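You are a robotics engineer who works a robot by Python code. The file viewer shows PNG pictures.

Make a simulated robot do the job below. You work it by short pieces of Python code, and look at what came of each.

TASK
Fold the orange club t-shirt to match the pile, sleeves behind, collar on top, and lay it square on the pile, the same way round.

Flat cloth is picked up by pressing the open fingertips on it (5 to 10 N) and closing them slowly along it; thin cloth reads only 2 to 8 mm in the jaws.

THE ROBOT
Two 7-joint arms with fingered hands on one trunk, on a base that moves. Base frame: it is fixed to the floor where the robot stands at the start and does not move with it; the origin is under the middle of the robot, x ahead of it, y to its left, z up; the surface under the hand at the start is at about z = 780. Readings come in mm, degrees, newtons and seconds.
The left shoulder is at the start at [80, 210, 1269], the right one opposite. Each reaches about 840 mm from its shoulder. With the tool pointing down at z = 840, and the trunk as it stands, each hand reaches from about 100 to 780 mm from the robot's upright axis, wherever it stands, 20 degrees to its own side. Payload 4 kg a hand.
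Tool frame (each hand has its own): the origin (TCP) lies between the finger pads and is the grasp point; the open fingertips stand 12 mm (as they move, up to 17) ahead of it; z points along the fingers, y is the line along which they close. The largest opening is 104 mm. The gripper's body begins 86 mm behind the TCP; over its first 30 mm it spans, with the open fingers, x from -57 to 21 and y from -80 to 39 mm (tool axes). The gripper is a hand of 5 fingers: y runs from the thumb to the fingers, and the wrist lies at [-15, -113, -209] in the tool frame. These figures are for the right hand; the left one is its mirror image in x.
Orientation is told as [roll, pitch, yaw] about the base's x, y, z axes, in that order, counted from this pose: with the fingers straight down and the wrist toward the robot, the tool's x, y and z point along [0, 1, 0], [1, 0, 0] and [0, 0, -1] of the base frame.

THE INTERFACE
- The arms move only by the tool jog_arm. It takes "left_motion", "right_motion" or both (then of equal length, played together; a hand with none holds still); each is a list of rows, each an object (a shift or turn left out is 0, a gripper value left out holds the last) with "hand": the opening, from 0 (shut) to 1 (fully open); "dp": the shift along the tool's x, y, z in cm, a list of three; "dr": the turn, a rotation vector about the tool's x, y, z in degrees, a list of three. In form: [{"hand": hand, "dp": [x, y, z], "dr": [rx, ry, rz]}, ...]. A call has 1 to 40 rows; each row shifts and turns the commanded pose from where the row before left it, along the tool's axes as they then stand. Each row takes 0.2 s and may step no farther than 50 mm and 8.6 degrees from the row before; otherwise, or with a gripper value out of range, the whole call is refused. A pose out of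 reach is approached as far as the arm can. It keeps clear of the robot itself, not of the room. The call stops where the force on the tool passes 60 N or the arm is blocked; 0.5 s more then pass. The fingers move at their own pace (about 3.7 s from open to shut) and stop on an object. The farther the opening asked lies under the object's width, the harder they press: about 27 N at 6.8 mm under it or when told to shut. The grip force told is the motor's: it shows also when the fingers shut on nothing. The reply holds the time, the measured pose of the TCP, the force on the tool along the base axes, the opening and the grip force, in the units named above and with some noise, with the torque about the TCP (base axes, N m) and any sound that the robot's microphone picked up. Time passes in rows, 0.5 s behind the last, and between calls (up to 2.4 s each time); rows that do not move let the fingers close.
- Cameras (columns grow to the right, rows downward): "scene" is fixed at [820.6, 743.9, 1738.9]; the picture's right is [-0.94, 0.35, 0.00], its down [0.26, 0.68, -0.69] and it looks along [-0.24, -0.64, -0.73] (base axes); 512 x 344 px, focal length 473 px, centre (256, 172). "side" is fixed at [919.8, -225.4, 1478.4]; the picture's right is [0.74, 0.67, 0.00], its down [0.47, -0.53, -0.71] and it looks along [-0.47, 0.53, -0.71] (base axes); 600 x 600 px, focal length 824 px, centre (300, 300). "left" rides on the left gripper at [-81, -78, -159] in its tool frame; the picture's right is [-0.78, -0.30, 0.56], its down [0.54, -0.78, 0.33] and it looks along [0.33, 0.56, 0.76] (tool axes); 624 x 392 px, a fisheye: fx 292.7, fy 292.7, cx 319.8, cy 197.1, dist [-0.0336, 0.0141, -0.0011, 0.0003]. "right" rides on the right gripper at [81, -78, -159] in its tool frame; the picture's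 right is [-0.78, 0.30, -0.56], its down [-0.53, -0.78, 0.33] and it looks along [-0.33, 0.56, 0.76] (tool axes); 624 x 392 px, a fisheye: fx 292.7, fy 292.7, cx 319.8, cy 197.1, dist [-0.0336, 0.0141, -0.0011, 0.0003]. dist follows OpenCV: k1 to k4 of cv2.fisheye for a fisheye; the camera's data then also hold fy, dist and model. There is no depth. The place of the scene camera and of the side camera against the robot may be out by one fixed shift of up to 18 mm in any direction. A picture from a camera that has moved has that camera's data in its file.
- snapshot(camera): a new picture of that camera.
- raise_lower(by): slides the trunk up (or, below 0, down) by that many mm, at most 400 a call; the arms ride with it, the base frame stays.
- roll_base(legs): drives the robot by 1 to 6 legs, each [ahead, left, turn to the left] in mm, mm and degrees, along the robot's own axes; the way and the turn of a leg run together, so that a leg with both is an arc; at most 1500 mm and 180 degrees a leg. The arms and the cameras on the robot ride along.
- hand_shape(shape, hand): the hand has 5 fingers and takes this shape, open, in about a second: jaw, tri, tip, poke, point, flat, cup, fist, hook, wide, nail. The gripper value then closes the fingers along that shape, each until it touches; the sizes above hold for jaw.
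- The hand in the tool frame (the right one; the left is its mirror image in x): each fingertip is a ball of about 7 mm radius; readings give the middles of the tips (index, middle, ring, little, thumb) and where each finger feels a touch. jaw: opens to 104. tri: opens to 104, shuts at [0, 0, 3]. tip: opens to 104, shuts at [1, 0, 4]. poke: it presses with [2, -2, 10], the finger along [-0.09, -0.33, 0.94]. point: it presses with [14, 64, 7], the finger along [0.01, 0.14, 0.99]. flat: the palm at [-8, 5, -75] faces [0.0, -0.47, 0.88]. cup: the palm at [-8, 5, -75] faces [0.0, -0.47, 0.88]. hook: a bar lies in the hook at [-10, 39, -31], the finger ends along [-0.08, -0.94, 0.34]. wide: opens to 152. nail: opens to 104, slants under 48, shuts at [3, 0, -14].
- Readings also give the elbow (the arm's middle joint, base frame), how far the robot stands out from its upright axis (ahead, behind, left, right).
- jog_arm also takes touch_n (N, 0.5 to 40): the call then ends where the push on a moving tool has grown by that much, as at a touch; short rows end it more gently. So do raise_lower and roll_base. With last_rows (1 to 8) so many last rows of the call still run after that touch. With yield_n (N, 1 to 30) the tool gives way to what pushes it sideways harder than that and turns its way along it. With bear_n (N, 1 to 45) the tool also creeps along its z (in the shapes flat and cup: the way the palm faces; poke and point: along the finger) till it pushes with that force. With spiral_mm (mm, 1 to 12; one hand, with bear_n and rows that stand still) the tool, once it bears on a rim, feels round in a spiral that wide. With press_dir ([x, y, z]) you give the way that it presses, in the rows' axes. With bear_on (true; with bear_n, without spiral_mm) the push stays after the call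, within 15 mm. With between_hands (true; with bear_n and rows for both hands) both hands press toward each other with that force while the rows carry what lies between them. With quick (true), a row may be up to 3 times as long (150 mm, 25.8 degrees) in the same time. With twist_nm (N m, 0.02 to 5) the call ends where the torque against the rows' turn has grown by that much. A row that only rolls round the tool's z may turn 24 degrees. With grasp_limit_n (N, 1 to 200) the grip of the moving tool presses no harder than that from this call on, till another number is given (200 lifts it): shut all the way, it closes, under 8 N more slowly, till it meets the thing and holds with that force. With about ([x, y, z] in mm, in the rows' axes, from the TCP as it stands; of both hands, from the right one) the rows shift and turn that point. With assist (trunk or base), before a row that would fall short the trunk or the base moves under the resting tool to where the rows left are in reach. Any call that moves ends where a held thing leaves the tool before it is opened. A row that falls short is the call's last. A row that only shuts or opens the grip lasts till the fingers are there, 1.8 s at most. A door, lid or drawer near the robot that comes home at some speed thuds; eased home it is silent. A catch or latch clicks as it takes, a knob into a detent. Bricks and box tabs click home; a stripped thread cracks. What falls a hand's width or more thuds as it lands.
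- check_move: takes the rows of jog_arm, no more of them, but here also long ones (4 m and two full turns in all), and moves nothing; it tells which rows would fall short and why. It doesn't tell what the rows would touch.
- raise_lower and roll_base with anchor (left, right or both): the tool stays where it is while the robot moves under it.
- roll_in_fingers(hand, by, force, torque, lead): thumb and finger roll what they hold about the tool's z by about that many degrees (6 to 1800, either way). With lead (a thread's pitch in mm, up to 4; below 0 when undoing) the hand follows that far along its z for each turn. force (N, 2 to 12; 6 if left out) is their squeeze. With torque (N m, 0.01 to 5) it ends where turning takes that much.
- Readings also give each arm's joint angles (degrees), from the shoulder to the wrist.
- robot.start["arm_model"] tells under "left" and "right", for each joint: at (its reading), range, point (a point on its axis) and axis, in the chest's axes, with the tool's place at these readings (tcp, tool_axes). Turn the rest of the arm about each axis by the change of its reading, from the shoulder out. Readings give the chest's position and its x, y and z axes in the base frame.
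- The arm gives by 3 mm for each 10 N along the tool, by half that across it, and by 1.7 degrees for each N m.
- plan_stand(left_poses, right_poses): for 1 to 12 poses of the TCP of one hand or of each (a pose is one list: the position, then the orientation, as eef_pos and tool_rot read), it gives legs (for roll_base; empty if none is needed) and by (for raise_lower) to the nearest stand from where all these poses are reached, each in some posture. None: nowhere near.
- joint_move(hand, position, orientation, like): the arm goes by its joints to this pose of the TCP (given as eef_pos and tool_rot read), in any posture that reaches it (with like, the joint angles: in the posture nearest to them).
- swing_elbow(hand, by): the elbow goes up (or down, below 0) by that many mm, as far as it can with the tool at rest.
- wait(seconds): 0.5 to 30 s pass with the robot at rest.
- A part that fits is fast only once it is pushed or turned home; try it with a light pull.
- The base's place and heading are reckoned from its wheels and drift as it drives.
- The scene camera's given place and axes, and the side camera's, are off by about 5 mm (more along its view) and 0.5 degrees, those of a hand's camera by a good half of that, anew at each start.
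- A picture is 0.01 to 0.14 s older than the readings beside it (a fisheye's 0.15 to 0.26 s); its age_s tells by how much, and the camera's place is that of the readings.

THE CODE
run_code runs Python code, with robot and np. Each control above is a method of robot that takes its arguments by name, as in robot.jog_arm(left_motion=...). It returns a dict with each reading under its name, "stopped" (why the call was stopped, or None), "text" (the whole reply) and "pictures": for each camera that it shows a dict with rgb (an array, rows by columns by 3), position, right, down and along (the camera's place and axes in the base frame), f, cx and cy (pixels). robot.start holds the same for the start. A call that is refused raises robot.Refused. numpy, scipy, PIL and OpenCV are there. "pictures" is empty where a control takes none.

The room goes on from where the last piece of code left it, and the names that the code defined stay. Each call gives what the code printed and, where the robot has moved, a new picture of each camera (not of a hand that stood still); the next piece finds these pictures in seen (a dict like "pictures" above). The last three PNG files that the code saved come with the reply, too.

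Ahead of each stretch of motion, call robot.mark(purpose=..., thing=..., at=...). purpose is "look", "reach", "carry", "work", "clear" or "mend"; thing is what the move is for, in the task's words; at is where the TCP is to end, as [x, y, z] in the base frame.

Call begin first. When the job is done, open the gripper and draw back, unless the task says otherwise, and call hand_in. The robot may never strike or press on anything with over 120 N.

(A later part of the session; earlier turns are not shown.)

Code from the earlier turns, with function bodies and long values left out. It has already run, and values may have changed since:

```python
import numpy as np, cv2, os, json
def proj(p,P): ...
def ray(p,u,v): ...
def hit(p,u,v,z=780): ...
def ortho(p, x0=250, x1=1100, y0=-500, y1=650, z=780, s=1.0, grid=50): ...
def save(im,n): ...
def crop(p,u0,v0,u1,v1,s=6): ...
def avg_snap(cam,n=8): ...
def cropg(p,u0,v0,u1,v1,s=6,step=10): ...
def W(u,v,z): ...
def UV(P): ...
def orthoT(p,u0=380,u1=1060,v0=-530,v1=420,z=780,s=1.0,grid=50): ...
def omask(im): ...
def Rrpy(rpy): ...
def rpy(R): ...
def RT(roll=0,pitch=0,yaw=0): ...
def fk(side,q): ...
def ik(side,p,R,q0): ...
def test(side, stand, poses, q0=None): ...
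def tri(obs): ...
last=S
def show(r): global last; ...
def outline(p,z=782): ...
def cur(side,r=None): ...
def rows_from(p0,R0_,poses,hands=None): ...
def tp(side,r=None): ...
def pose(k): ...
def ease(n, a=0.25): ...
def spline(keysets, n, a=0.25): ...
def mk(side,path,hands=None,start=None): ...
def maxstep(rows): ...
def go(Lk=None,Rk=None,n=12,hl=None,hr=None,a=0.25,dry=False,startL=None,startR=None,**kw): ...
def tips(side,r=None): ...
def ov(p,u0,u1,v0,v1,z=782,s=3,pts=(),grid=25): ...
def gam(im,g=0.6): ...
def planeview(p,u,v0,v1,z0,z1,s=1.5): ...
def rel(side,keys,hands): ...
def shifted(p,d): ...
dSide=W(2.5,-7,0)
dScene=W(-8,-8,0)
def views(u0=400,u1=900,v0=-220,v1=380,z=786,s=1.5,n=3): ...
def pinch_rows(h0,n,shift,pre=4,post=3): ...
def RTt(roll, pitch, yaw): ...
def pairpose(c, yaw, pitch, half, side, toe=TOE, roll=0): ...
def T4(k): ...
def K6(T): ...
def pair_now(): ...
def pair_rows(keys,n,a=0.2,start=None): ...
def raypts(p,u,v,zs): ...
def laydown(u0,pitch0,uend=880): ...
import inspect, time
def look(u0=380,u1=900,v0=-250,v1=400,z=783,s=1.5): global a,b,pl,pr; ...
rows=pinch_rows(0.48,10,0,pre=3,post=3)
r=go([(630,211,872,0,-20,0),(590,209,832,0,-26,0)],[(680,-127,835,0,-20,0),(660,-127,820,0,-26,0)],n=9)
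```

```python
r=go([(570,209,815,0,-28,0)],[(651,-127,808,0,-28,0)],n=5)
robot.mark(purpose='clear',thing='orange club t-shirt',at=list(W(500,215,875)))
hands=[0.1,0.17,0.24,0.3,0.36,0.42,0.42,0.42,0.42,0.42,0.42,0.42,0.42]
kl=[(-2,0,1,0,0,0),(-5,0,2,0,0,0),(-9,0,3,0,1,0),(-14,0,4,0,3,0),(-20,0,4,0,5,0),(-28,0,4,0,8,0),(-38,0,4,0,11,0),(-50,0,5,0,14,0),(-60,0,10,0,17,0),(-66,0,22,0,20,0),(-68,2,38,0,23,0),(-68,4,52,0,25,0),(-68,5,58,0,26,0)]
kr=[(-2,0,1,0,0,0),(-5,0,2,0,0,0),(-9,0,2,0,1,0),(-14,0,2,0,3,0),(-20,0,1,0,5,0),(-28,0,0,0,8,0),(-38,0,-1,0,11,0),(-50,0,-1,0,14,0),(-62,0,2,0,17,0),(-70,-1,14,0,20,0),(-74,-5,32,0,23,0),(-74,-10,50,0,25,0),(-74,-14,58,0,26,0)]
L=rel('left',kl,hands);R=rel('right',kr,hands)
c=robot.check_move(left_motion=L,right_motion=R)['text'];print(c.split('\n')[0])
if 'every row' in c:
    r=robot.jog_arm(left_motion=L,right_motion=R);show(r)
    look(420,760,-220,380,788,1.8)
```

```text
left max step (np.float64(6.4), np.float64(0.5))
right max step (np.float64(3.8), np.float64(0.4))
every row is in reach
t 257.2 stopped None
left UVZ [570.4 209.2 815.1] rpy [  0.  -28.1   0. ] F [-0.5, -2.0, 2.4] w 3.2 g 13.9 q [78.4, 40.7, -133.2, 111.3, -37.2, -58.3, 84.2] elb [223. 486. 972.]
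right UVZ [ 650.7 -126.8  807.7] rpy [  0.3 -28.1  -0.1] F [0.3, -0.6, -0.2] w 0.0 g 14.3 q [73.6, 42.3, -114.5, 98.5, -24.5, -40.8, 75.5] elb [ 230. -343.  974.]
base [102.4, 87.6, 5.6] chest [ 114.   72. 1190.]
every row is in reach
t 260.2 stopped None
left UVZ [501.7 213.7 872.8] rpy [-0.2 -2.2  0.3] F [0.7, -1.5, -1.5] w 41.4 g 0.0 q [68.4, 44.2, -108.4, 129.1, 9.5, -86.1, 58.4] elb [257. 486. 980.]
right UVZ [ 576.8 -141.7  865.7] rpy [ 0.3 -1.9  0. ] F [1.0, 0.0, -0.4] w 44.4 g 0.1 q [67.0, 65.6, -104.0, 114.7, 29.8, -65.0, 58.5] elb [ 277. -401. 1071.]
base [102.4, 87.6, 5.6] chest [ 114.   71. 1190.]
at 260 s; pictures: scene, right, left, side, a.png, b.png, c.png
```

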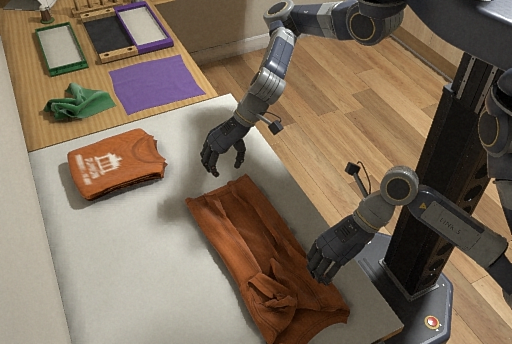

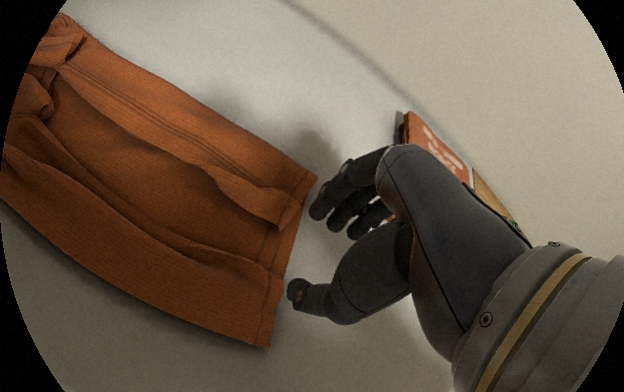

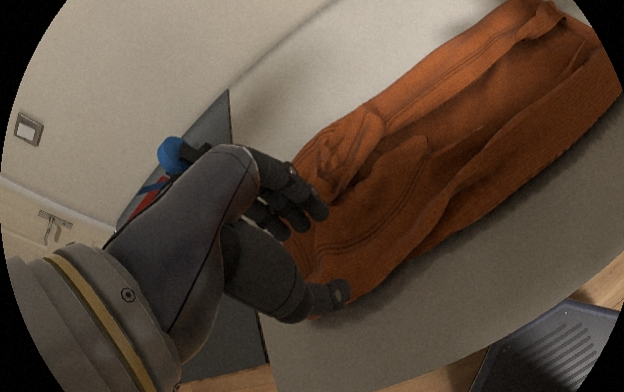

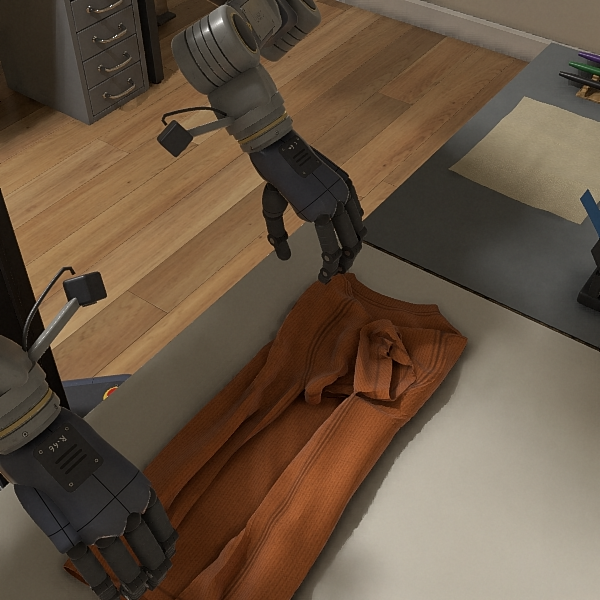

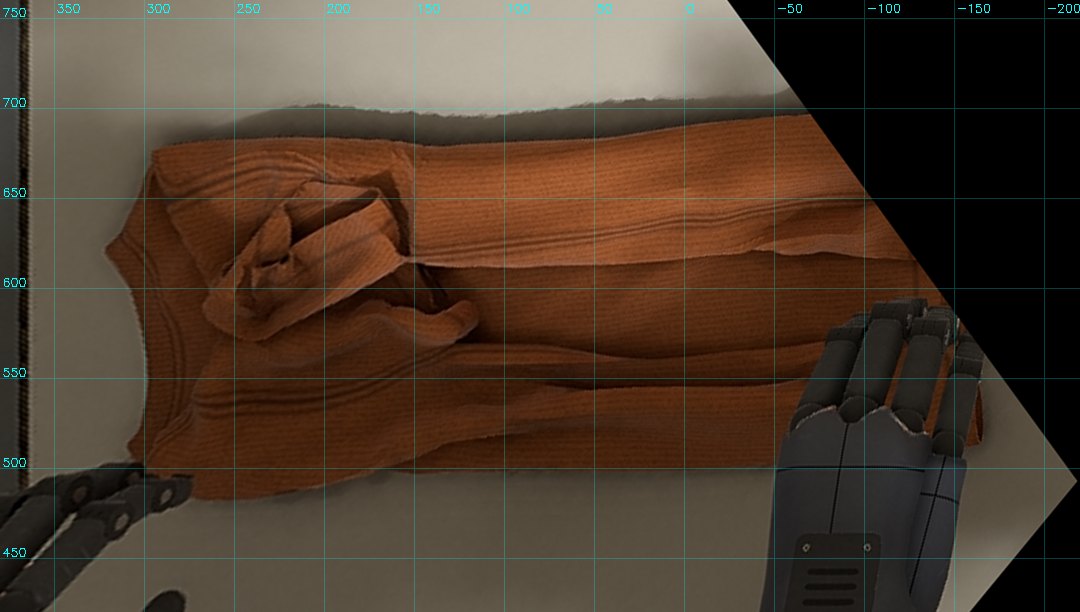

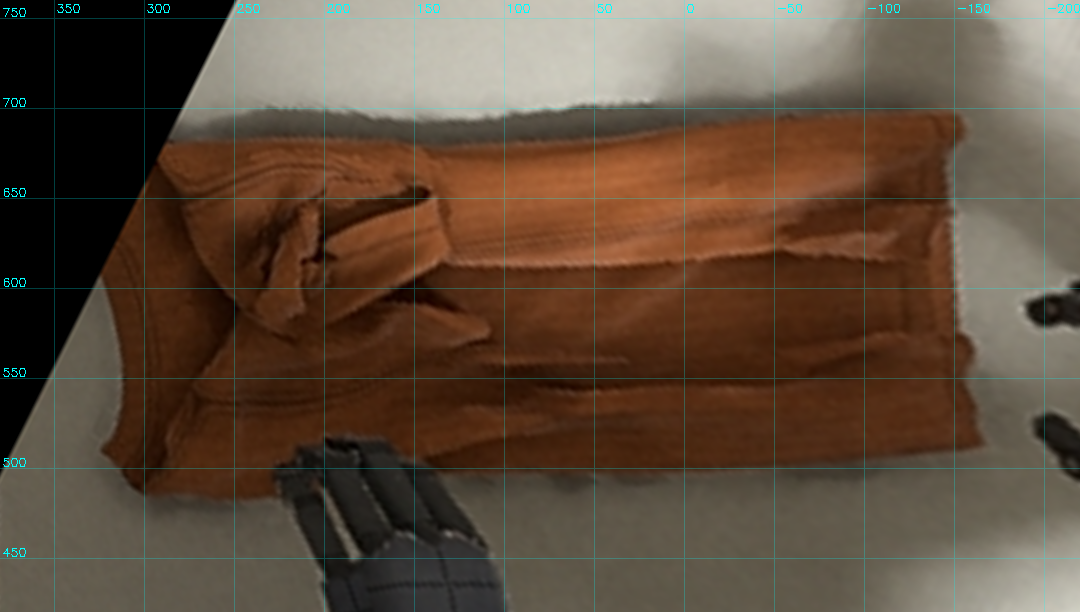

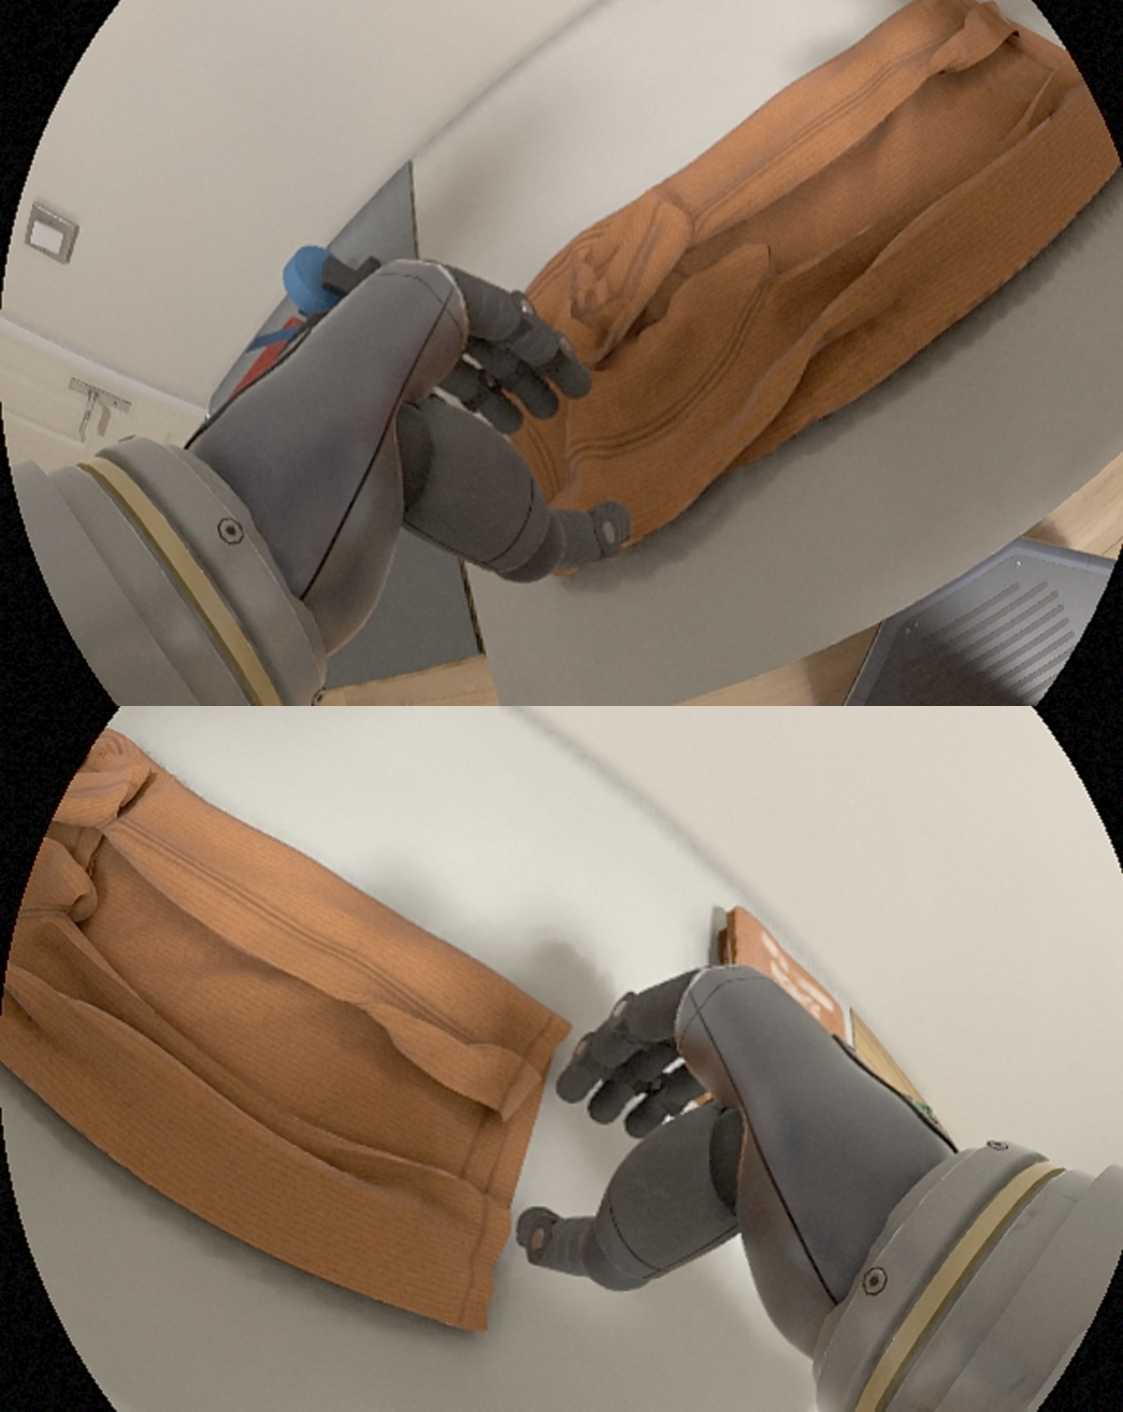

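```python
a_=shifted(avg_snap('side',10),dSide); b_=shifted(avg_snap('scene',10),dScene); pl=avg_snap('left',8)
def cg(p,x0,y0,x1,y1,f,step=10):
    im=cv2.resize(gam(p['rgb'][y0:y1,x0:x1]),None,fx=f,fy=f,interpolation=cv2.INTER_CUBIC)
    for x in range((x0//step+1)*step,x1,step):
        c=int((x-x0+0.5)*f);cv2.line(im,(c,0),(c,8),(0,255,255),1);cv2.putText(im,str(x),(c-10,20),0,0.4,(0,255,255),1)
    for y in range((y0//step+1)*step,y1,step):
        c=int((y-y0+0.5)*f);cv2.line(im,(0,c),(8,c),(0,255,255),1);cv2.putText(im,str(y),(10,c+4),0,0.4,(0,255,255),1)
    return im
save(cg(a_,320,290,480,440,7),'a.png')
save(cg(b_,225,245,325,344,10),'b.png')
save(cg(pl,280,90,440,230,7),'c.png')
```

```text
at 260 s; pictures: a.png, b.png, c.png
```

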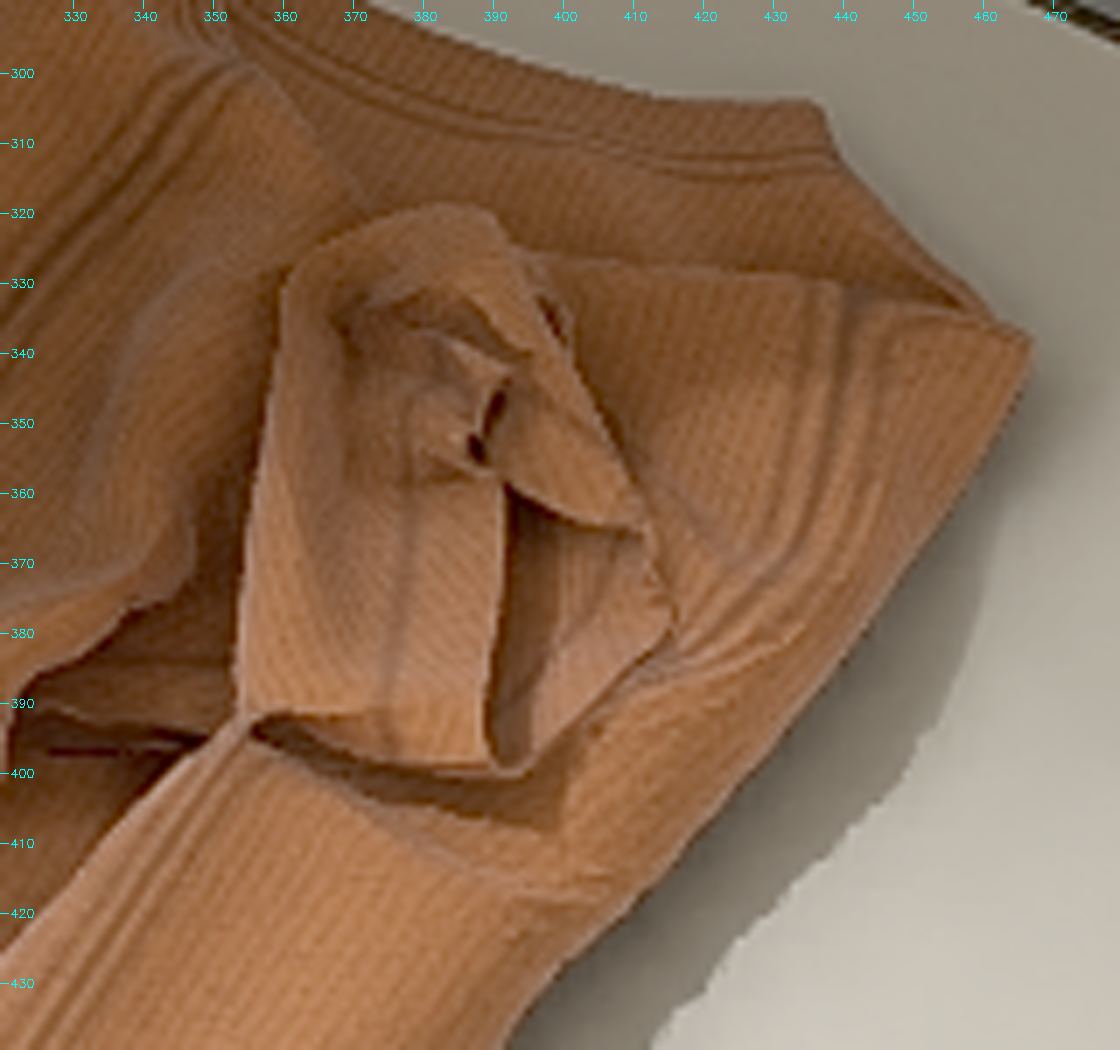

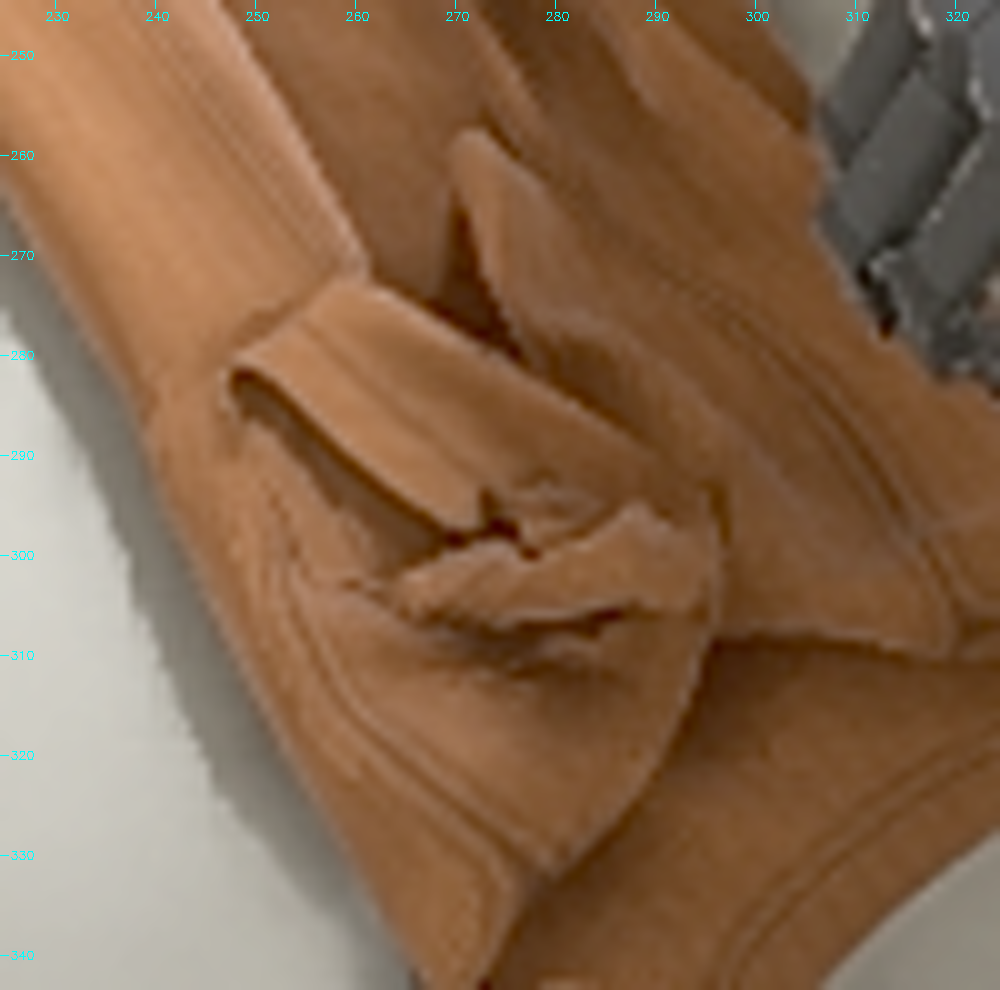

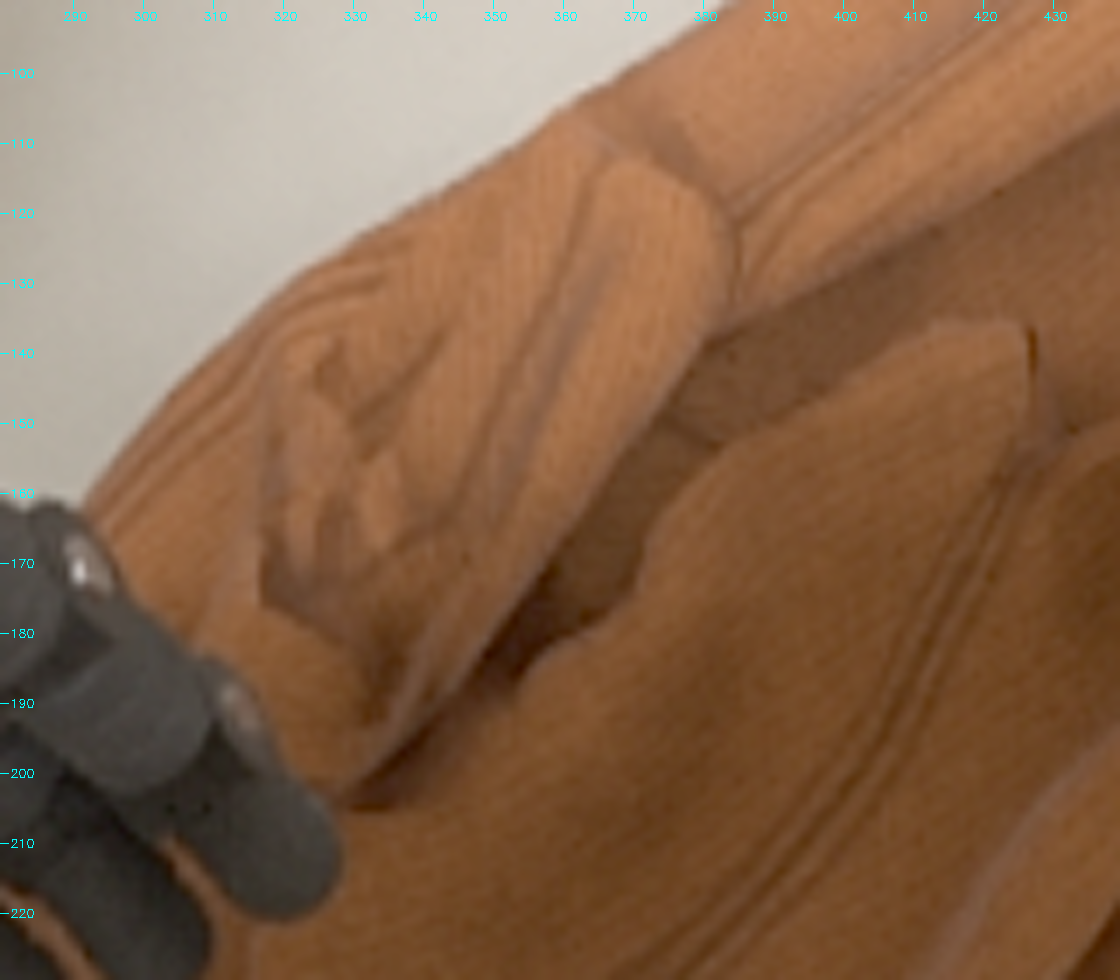

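```python
def T3(*obs):
    X,e=tri(list(obs));print(np.round(UV(X),1),e);return UV(X)
T3((a_,(391,400)),(b_,(247.5,281)),(pl,(360,105)))   # cuff lower corner
T3((a_,(354,393)),(b_,(261,272)),(pl,(384,130)))  # underarm
T3((a_,(390,358)),(b_,(271,297.5)))  # cuff mid
T3((a_,(411,365)),(b_,(264,304)))  # tip
T3((a_,(438,331)),(b_,(279,331)))  # shoulder seam
T3((a_,(385,319)),(b_,(295,305)))
T3((a_,(392,343)),(b_,(278,299.5)))
```

```text
[661.3 150.5 813.5] [array([-0.7, -0.3]), array([-1.1, -0.7]), array([-1.1,  2.2])]
[621.4 142.  804.3] [array([-1.4, -0.5]), array([-0.3,  0.5]), array([-0.3, -0.5])]
[628.2 206.7 802.8] [array([0.6, 0.4]), array([ 0.3, -0.2])]
[649.7 213.1 801. ] [array([-0.3, -0.2]), array([-0.2,  0.1])]
[647.4 278.8 795.5] [array([0.3, 0.2]), array([ 0.1, -0.1])]
[593.7 248.4 808.8] [array([-0.6, -0.4]), array([-0.3,  0.2])]
[620.  221.1 809.7] [array([-0.3, -0.2]), array([-0.1,  0.1])]
at 260 s; pictures: none, as the robot has not moved
```

```python
pr=avg_snap('right',8)
save(gam(orthoT(pr,470,730,-200,50,788,4,25)),'a.png')
save(gam(orthoT(b_,470,730,-200,50,788,4,25)),'b.png')
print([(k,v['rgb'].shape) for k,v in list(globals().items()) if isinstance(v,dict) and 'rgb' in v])
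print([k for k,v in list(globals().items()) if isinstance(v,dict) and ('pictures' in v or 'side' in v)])
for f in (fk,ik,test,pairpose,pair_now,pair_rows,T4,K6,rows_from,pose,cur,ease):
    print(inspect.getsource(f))
print([j['range'] for j in robot.start['arm_model']['left']['joints']] if 'joints' in robot.start['arm_model']['left'] else robot.start['arm_model']['left'])
```

```text
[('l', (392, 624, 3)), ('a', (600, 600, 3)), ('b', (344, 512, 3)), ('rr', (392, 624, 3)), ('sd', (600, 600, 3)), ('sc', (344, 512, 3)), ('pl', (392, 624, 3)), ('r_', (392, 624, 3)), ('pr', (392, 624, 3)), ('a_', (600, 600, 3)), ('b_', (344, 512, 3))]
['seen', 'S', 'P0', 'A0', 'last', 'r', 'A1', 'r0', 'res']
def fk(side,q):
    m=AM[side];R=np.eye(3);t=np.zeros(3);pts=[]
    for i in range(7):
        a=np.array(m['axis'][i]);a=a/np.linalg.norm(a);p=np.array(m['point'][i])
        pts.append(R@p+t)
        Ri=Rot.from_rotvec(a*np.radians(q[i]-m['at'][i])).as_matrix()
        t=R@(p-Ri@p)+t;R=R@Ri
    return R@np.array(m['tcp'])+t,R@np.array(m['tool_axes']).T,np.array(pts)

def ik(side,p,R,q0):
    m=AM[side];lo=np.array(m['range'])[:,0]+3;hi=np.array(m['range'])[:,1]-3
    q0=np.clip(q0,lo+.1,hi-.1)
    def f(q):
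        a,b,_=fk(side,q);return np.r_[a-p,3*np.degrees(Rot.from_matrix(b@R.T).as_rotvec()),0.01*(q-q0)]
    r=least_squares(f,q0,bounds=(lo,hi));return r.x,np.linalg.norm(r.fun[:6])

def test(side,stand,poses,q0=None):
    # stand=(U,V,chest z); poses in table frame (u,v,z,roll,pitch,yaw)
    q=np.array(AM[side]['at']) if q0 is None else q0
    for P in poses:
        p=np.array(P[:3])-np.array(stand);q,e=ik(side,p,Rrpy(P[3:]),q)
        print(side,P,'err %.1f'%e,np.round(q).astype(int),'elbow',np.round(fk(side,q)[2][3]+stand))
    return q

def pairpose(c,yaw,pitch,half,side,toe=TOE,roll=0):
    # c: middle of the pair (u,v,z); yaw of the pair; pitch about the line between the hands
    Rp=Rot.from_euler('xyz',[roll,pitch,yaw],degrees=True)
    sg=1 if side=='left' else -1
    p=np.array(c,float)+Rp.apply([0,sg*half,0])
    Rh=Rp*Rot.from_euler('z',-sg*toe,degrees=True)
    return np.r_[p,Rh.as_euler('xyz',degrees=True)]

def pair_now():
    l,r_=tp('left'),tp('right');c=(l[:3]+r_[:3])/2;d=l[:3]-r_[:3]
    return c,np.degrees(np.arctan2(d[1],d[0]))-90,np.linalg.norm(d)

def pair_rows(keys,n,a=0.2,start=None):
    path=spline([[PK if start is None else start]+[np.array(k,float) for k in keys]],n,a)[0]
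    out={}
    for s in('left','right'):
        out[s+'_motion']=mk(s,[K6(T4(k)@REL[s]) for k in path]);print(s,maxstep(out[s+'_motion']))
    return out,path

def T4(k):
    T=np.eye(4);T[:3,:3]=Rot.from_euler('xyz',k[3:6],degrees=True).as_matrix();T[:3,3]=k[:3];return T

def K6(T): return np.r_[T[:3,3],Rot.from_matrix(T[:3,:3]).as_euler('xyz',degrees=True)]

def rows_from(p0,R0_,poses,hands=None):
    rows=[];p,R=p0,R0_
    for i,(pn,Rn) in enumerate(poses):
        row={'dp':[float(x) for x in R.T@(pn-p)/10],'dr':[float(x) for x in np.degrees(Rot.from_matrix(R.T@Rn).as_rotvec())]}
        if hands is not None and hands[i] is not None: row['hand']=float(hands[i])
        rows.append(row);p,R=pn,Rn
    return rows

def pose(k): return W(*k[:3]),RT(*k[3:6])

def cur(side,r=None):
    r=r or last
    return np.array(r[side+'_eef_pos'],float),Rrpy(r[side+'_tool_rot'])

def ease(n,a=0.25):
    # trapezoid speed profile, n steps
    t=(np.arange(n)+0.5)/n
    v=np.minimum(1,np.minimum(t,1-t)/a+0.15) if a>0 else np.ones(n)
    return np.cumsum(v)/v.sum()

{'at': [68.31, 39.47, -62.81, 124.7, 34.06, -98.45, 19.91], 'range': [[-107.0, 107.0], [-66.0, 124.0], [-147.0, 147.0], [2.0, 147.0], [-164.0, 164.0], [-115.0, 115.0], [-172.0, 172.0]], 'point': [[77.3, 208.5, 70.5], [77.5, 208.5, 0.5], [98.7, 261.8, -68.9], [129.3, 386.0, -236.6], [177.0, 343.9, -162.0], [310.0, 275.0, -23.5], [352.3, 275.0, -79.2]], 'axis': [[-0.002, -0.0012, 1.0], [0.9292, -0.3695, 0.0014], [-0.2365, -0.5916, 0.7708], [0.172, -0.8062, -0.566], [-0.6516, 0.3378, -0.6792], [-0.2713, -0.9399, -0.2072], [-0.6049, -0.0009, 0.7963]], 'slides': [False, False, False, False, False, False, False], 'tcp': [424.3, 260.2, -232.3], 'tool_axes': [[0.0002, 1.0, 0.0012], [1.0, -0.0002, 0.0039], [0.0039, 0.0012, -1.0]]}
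at 260 s; pictures: a.png, b.png
```

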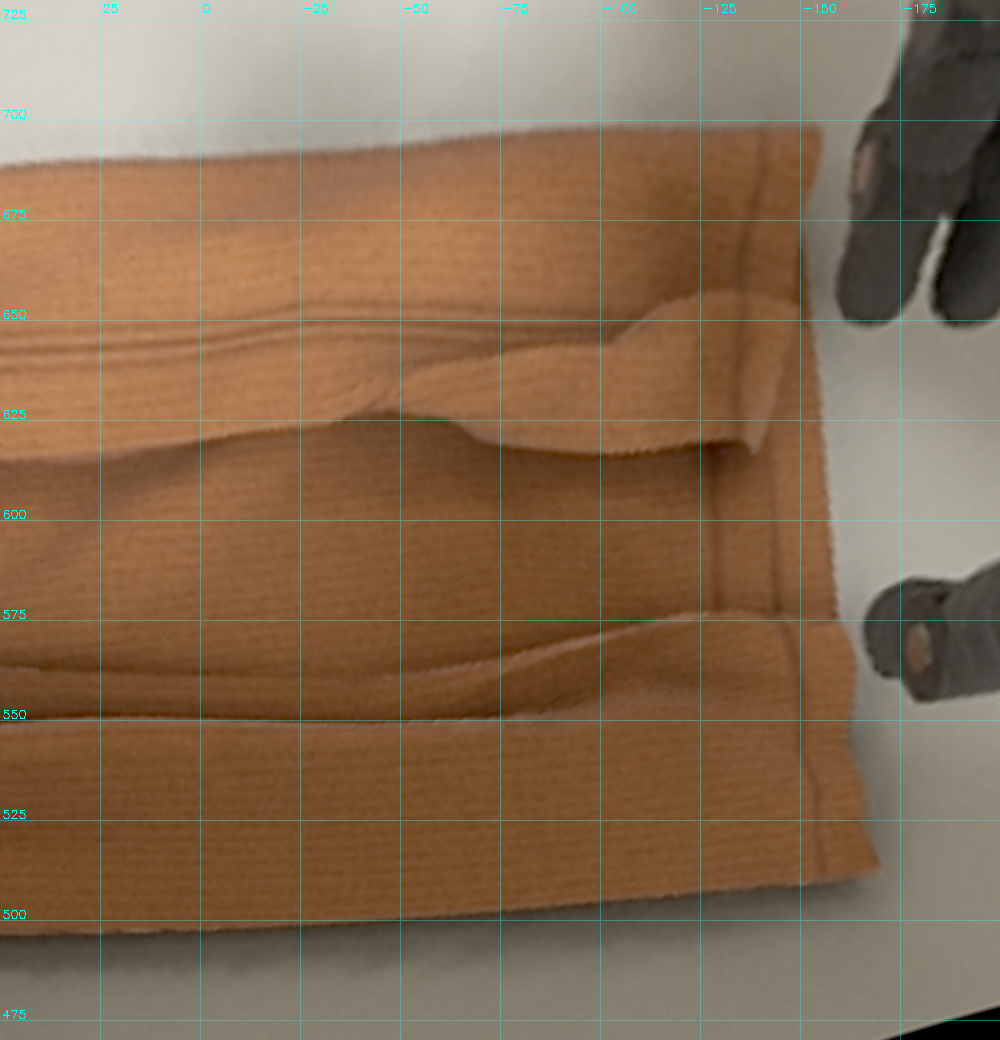

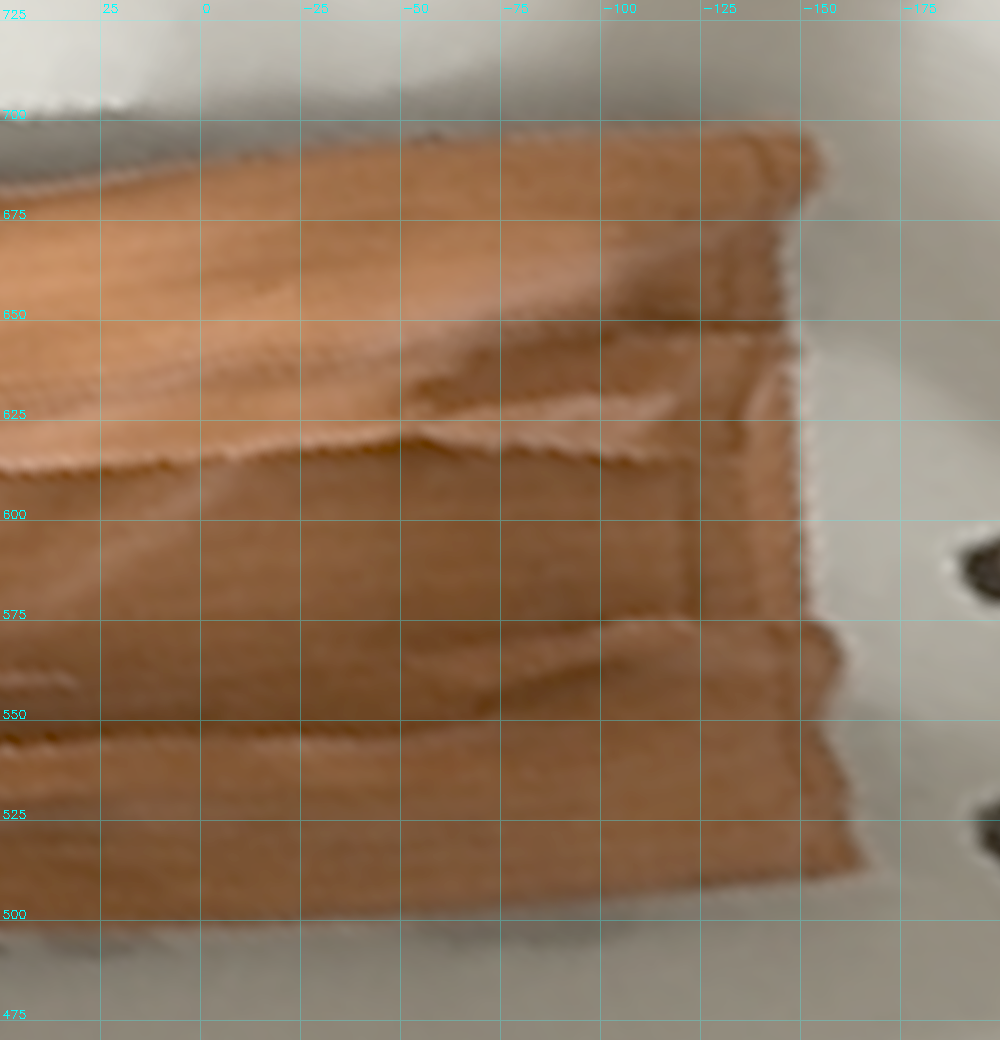

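```python
Lk=[(510,90,880,0,0,-30),(525,-70,865,0,2,-72),(534,-135,830,0,3,-86),(535,-142,803,0,3,-86)]
Rk=[(630,-150,872,0,-3,40),(665,-138,860,0,-5,82),(671,-128,830,0,-6,92),(672,-126,803,0,-6,92)]
go(Lk,Rk,n=22,hl=0.44,hr=0.44,dry=True)
# check the arc too
def arc(u0,u1,v0,R,pit0,pit1,yaw0,yaw1,vend,zend):
    ks=[]
    for f,ph in ((0.08,12),(0.25,45),(0.5,90),(0.75,135)):
        ks.append((u0+(u1-u0)*f,80-R*np.cos(np.radians(ph))+( (v0-(80-R))*(1-f)**3 ),795+0.95*R*np.sin(np.radians(ph)),0,pit0+(pit1-pit0)*f,yaw0+(yaw1-yaw0)*f))
    ks.append((u1,vend,zend,0,pit1,yaw1));return ks
La=arc(535,512,-130,192,3,-24,-86,-88,252,845);Ra=arc(672,652,-114,182,-6,15,92,88,245,845)
print(np.round(La),np.round(Ra))
ql=test('left',(114,71,1190),[Lk[-1]]+[tuple(np.round(k)) for k in La],np.array(last['left_joint angles']))
qr=test('right',(114,71,1190),[Rk[-1]]+[tuple(np.round(k)) for k in Ra],np.array(last['right_joint angles']))
```

```text
left max step (np.float64(26.1), np.float64(6.4))
right max step (np.float64(11.3), np.float64(6.6))
every row is in reach
[[ 533. -122.  833.    0.    1.  -86.]
 [ 529.  -63.  924.    0.   -4.  -86.]
 [ 524.   78.  977.    0.  -10.  -87.]
 [ 518.  215.  924.    0.  -17.  -88.]
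 [ 512.  252.  845.    0.  -24.  -88.]] [[ 670. -107.  831.    0.   -4.   92.]
 [ 667.  -54.  917.    0.   -1.   91.]
 [ 662.   78.  968.    0.    4.   90.]
 [ 657.  209.  917.    0.   10.   89.]
 [ 652.  245.  845.    0.   15.   88.]]
left (535, -142, 803, 0, 3, -86) err 0.0 [-12  58 -74  58  68 -54 -23] elbow [ 442.  244. 1029.]
left (np.float64(533.0), np.float64(-122.0), np.float64(833.0), np.float64(0.0), np.float64(1.0), np.float64(-86.0)) err 0.0 [ -6  58 -74  67  67 -57 -21] elbow [ 445.  273. 1029.]
left (np.float64(529.0), np.float64(-63.0), np.float64(924.0), np.float64(0.0), np.float64(-4.0), np.float64(-86.0)) err 0.0 [  9  61 -71  86  71 -66 -19] elbow [ 444.  339. 1039.]
left (np.float64(524.0), np.float64(78.0), np.float64(977.0), np.float64(0.0), np.float64(-10.0), np.float64(-87.0)) err 0.0 [ 36  56 -65 102  85 -78 -33] elbow [ 377.  439. 1016.]
left (np.float64(518.0), np.float64(215.0), np.float64(924.0), np.float64(0.0), np.float64(-17.0), np.float64(-88.0)) err 0.0 [ 63  43 -65  97  93 -91 -63] elbow [266. 463. 964.]
left (np.int64(512), np.int64(252), np.int64(845), np.int64(0), np.int64(-24), np.int64(-88)) err 0.0 [ 72  34 -68  84  92 -94 -84] elbow [225. 437. 937.]
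right (672, -126, 803, 0, -6, 92) err 0.0 [ 33  58 -61  41  92 -84 -95] elbow [ 393. -289. 1025.]
right (np.float64(670.0), np.float64(-107.0), np.float64(831.0), np.float64(0.0), np.float64(-4.0), np.float64(92.0)) err 0.0 [ 33  59 -62  48  90 -84 -87] elbow [ 395. -293. 1029.]
right (np.float64(667.0), np.float64(-54.0), np.float64(917.0), np.float64(0.0), np.float64(-1.0), np.float64(91.0)) err 0.0 [ 30  66 -61  61  90 -86 -68] elbow [ 416. -291. 1059.]
right (np.float64(662.0), np.float64(78.0), np.float64(968.0), np.float64(0.0), np.float64(4.0), np.float64(90.0)) err 0.0 [ 12  74 -62  60  87 -83 -48] elbow [ 467. -219. 1100.]
right (np.float64(657.0), np.float64(209.0), np.float64(917.0), np.float64(0.0), np.float64(10.0), np.float64(89.0)) err 0.0 [-12  77 -66  38  82 -74 -44] elbow [ 479.  -97. 1115.]
right (np.int64(652), np.int64(245), np.int64(845), np.int64(0), np.int64(15), np.int64(88)) err 0.0 [-27  75 -67  17  81 -67 -50] elbow [ 457.  -26. 1108.]
at 260 s; pictures: scene, side
```

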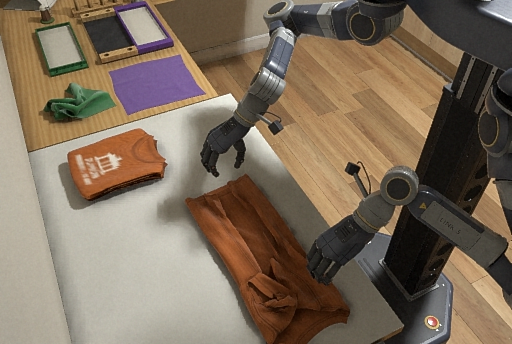

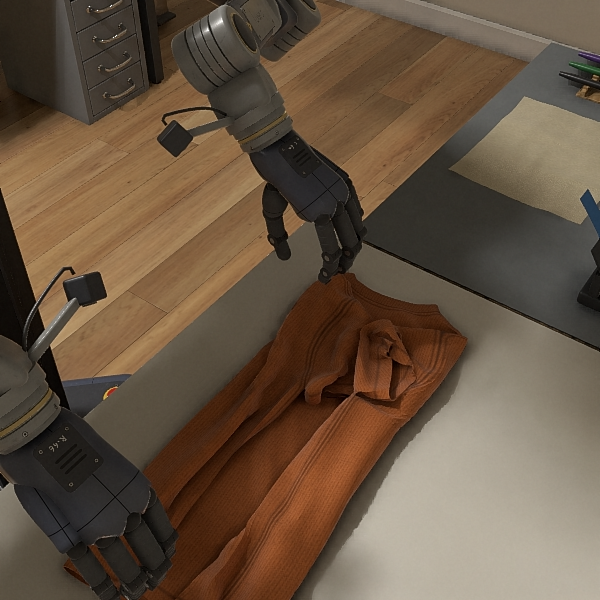

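```python
robot.mark(purpose='reach',thing='orange club t-shirt',at=list(W(535,-142,795)))
r=go(Lk,Rk,n=22,hl=0.44,hr=0.44)
print(tips('left').round(),tips('right').round())
look(420,760,-220,380,788,1.8)
```

```text
left max step (np.float64(26.1), np.float64(6.4))
right max step (np.float64(11.3), np.float64(6.6))
every row is in reach
t 265.8 stopped None
left UVZ [ 534.5 -141.9  803.1] rpy [ -0.1   3.2 -86.1] F [-0.3, -0.8, 1.7] w 43.0 g 0.1 q [-10.9, 60.7, -78.7, 59.8, 70.6, -52.1, -20.7] elb [ 453.  249. 1040.]
right UVZ [ 672.9 -125.6  802.8] rpy [-0.1 -5.8 91.8] F [1.6, -1.4, -0.2] w 46.0 g 0.0 q [35.4, 67.7, -88.2, 42.1, 117.8, -74.4, -96.2] elb [ 403. -318. 1075.]
base [102.4, 87.6, 5.6] chest [ 116.   70. 1190.]
[[ 531. -172.  797.]
 [ 548. -170.  797.]
 [ 564. -169.  801.]
 [ 579. -172.  813.]
 [ 533. -112.  802.]] [[ 666.  -97.  802.]
 [ 683.  -95.  802.]
 [ 700.  -95.  806.]
 [ 714.  -94.  818.]
 [ 674. -156.  797.]]
at 266 s; pictures: scene, right, left, side, a.png, b.png, c.png
```

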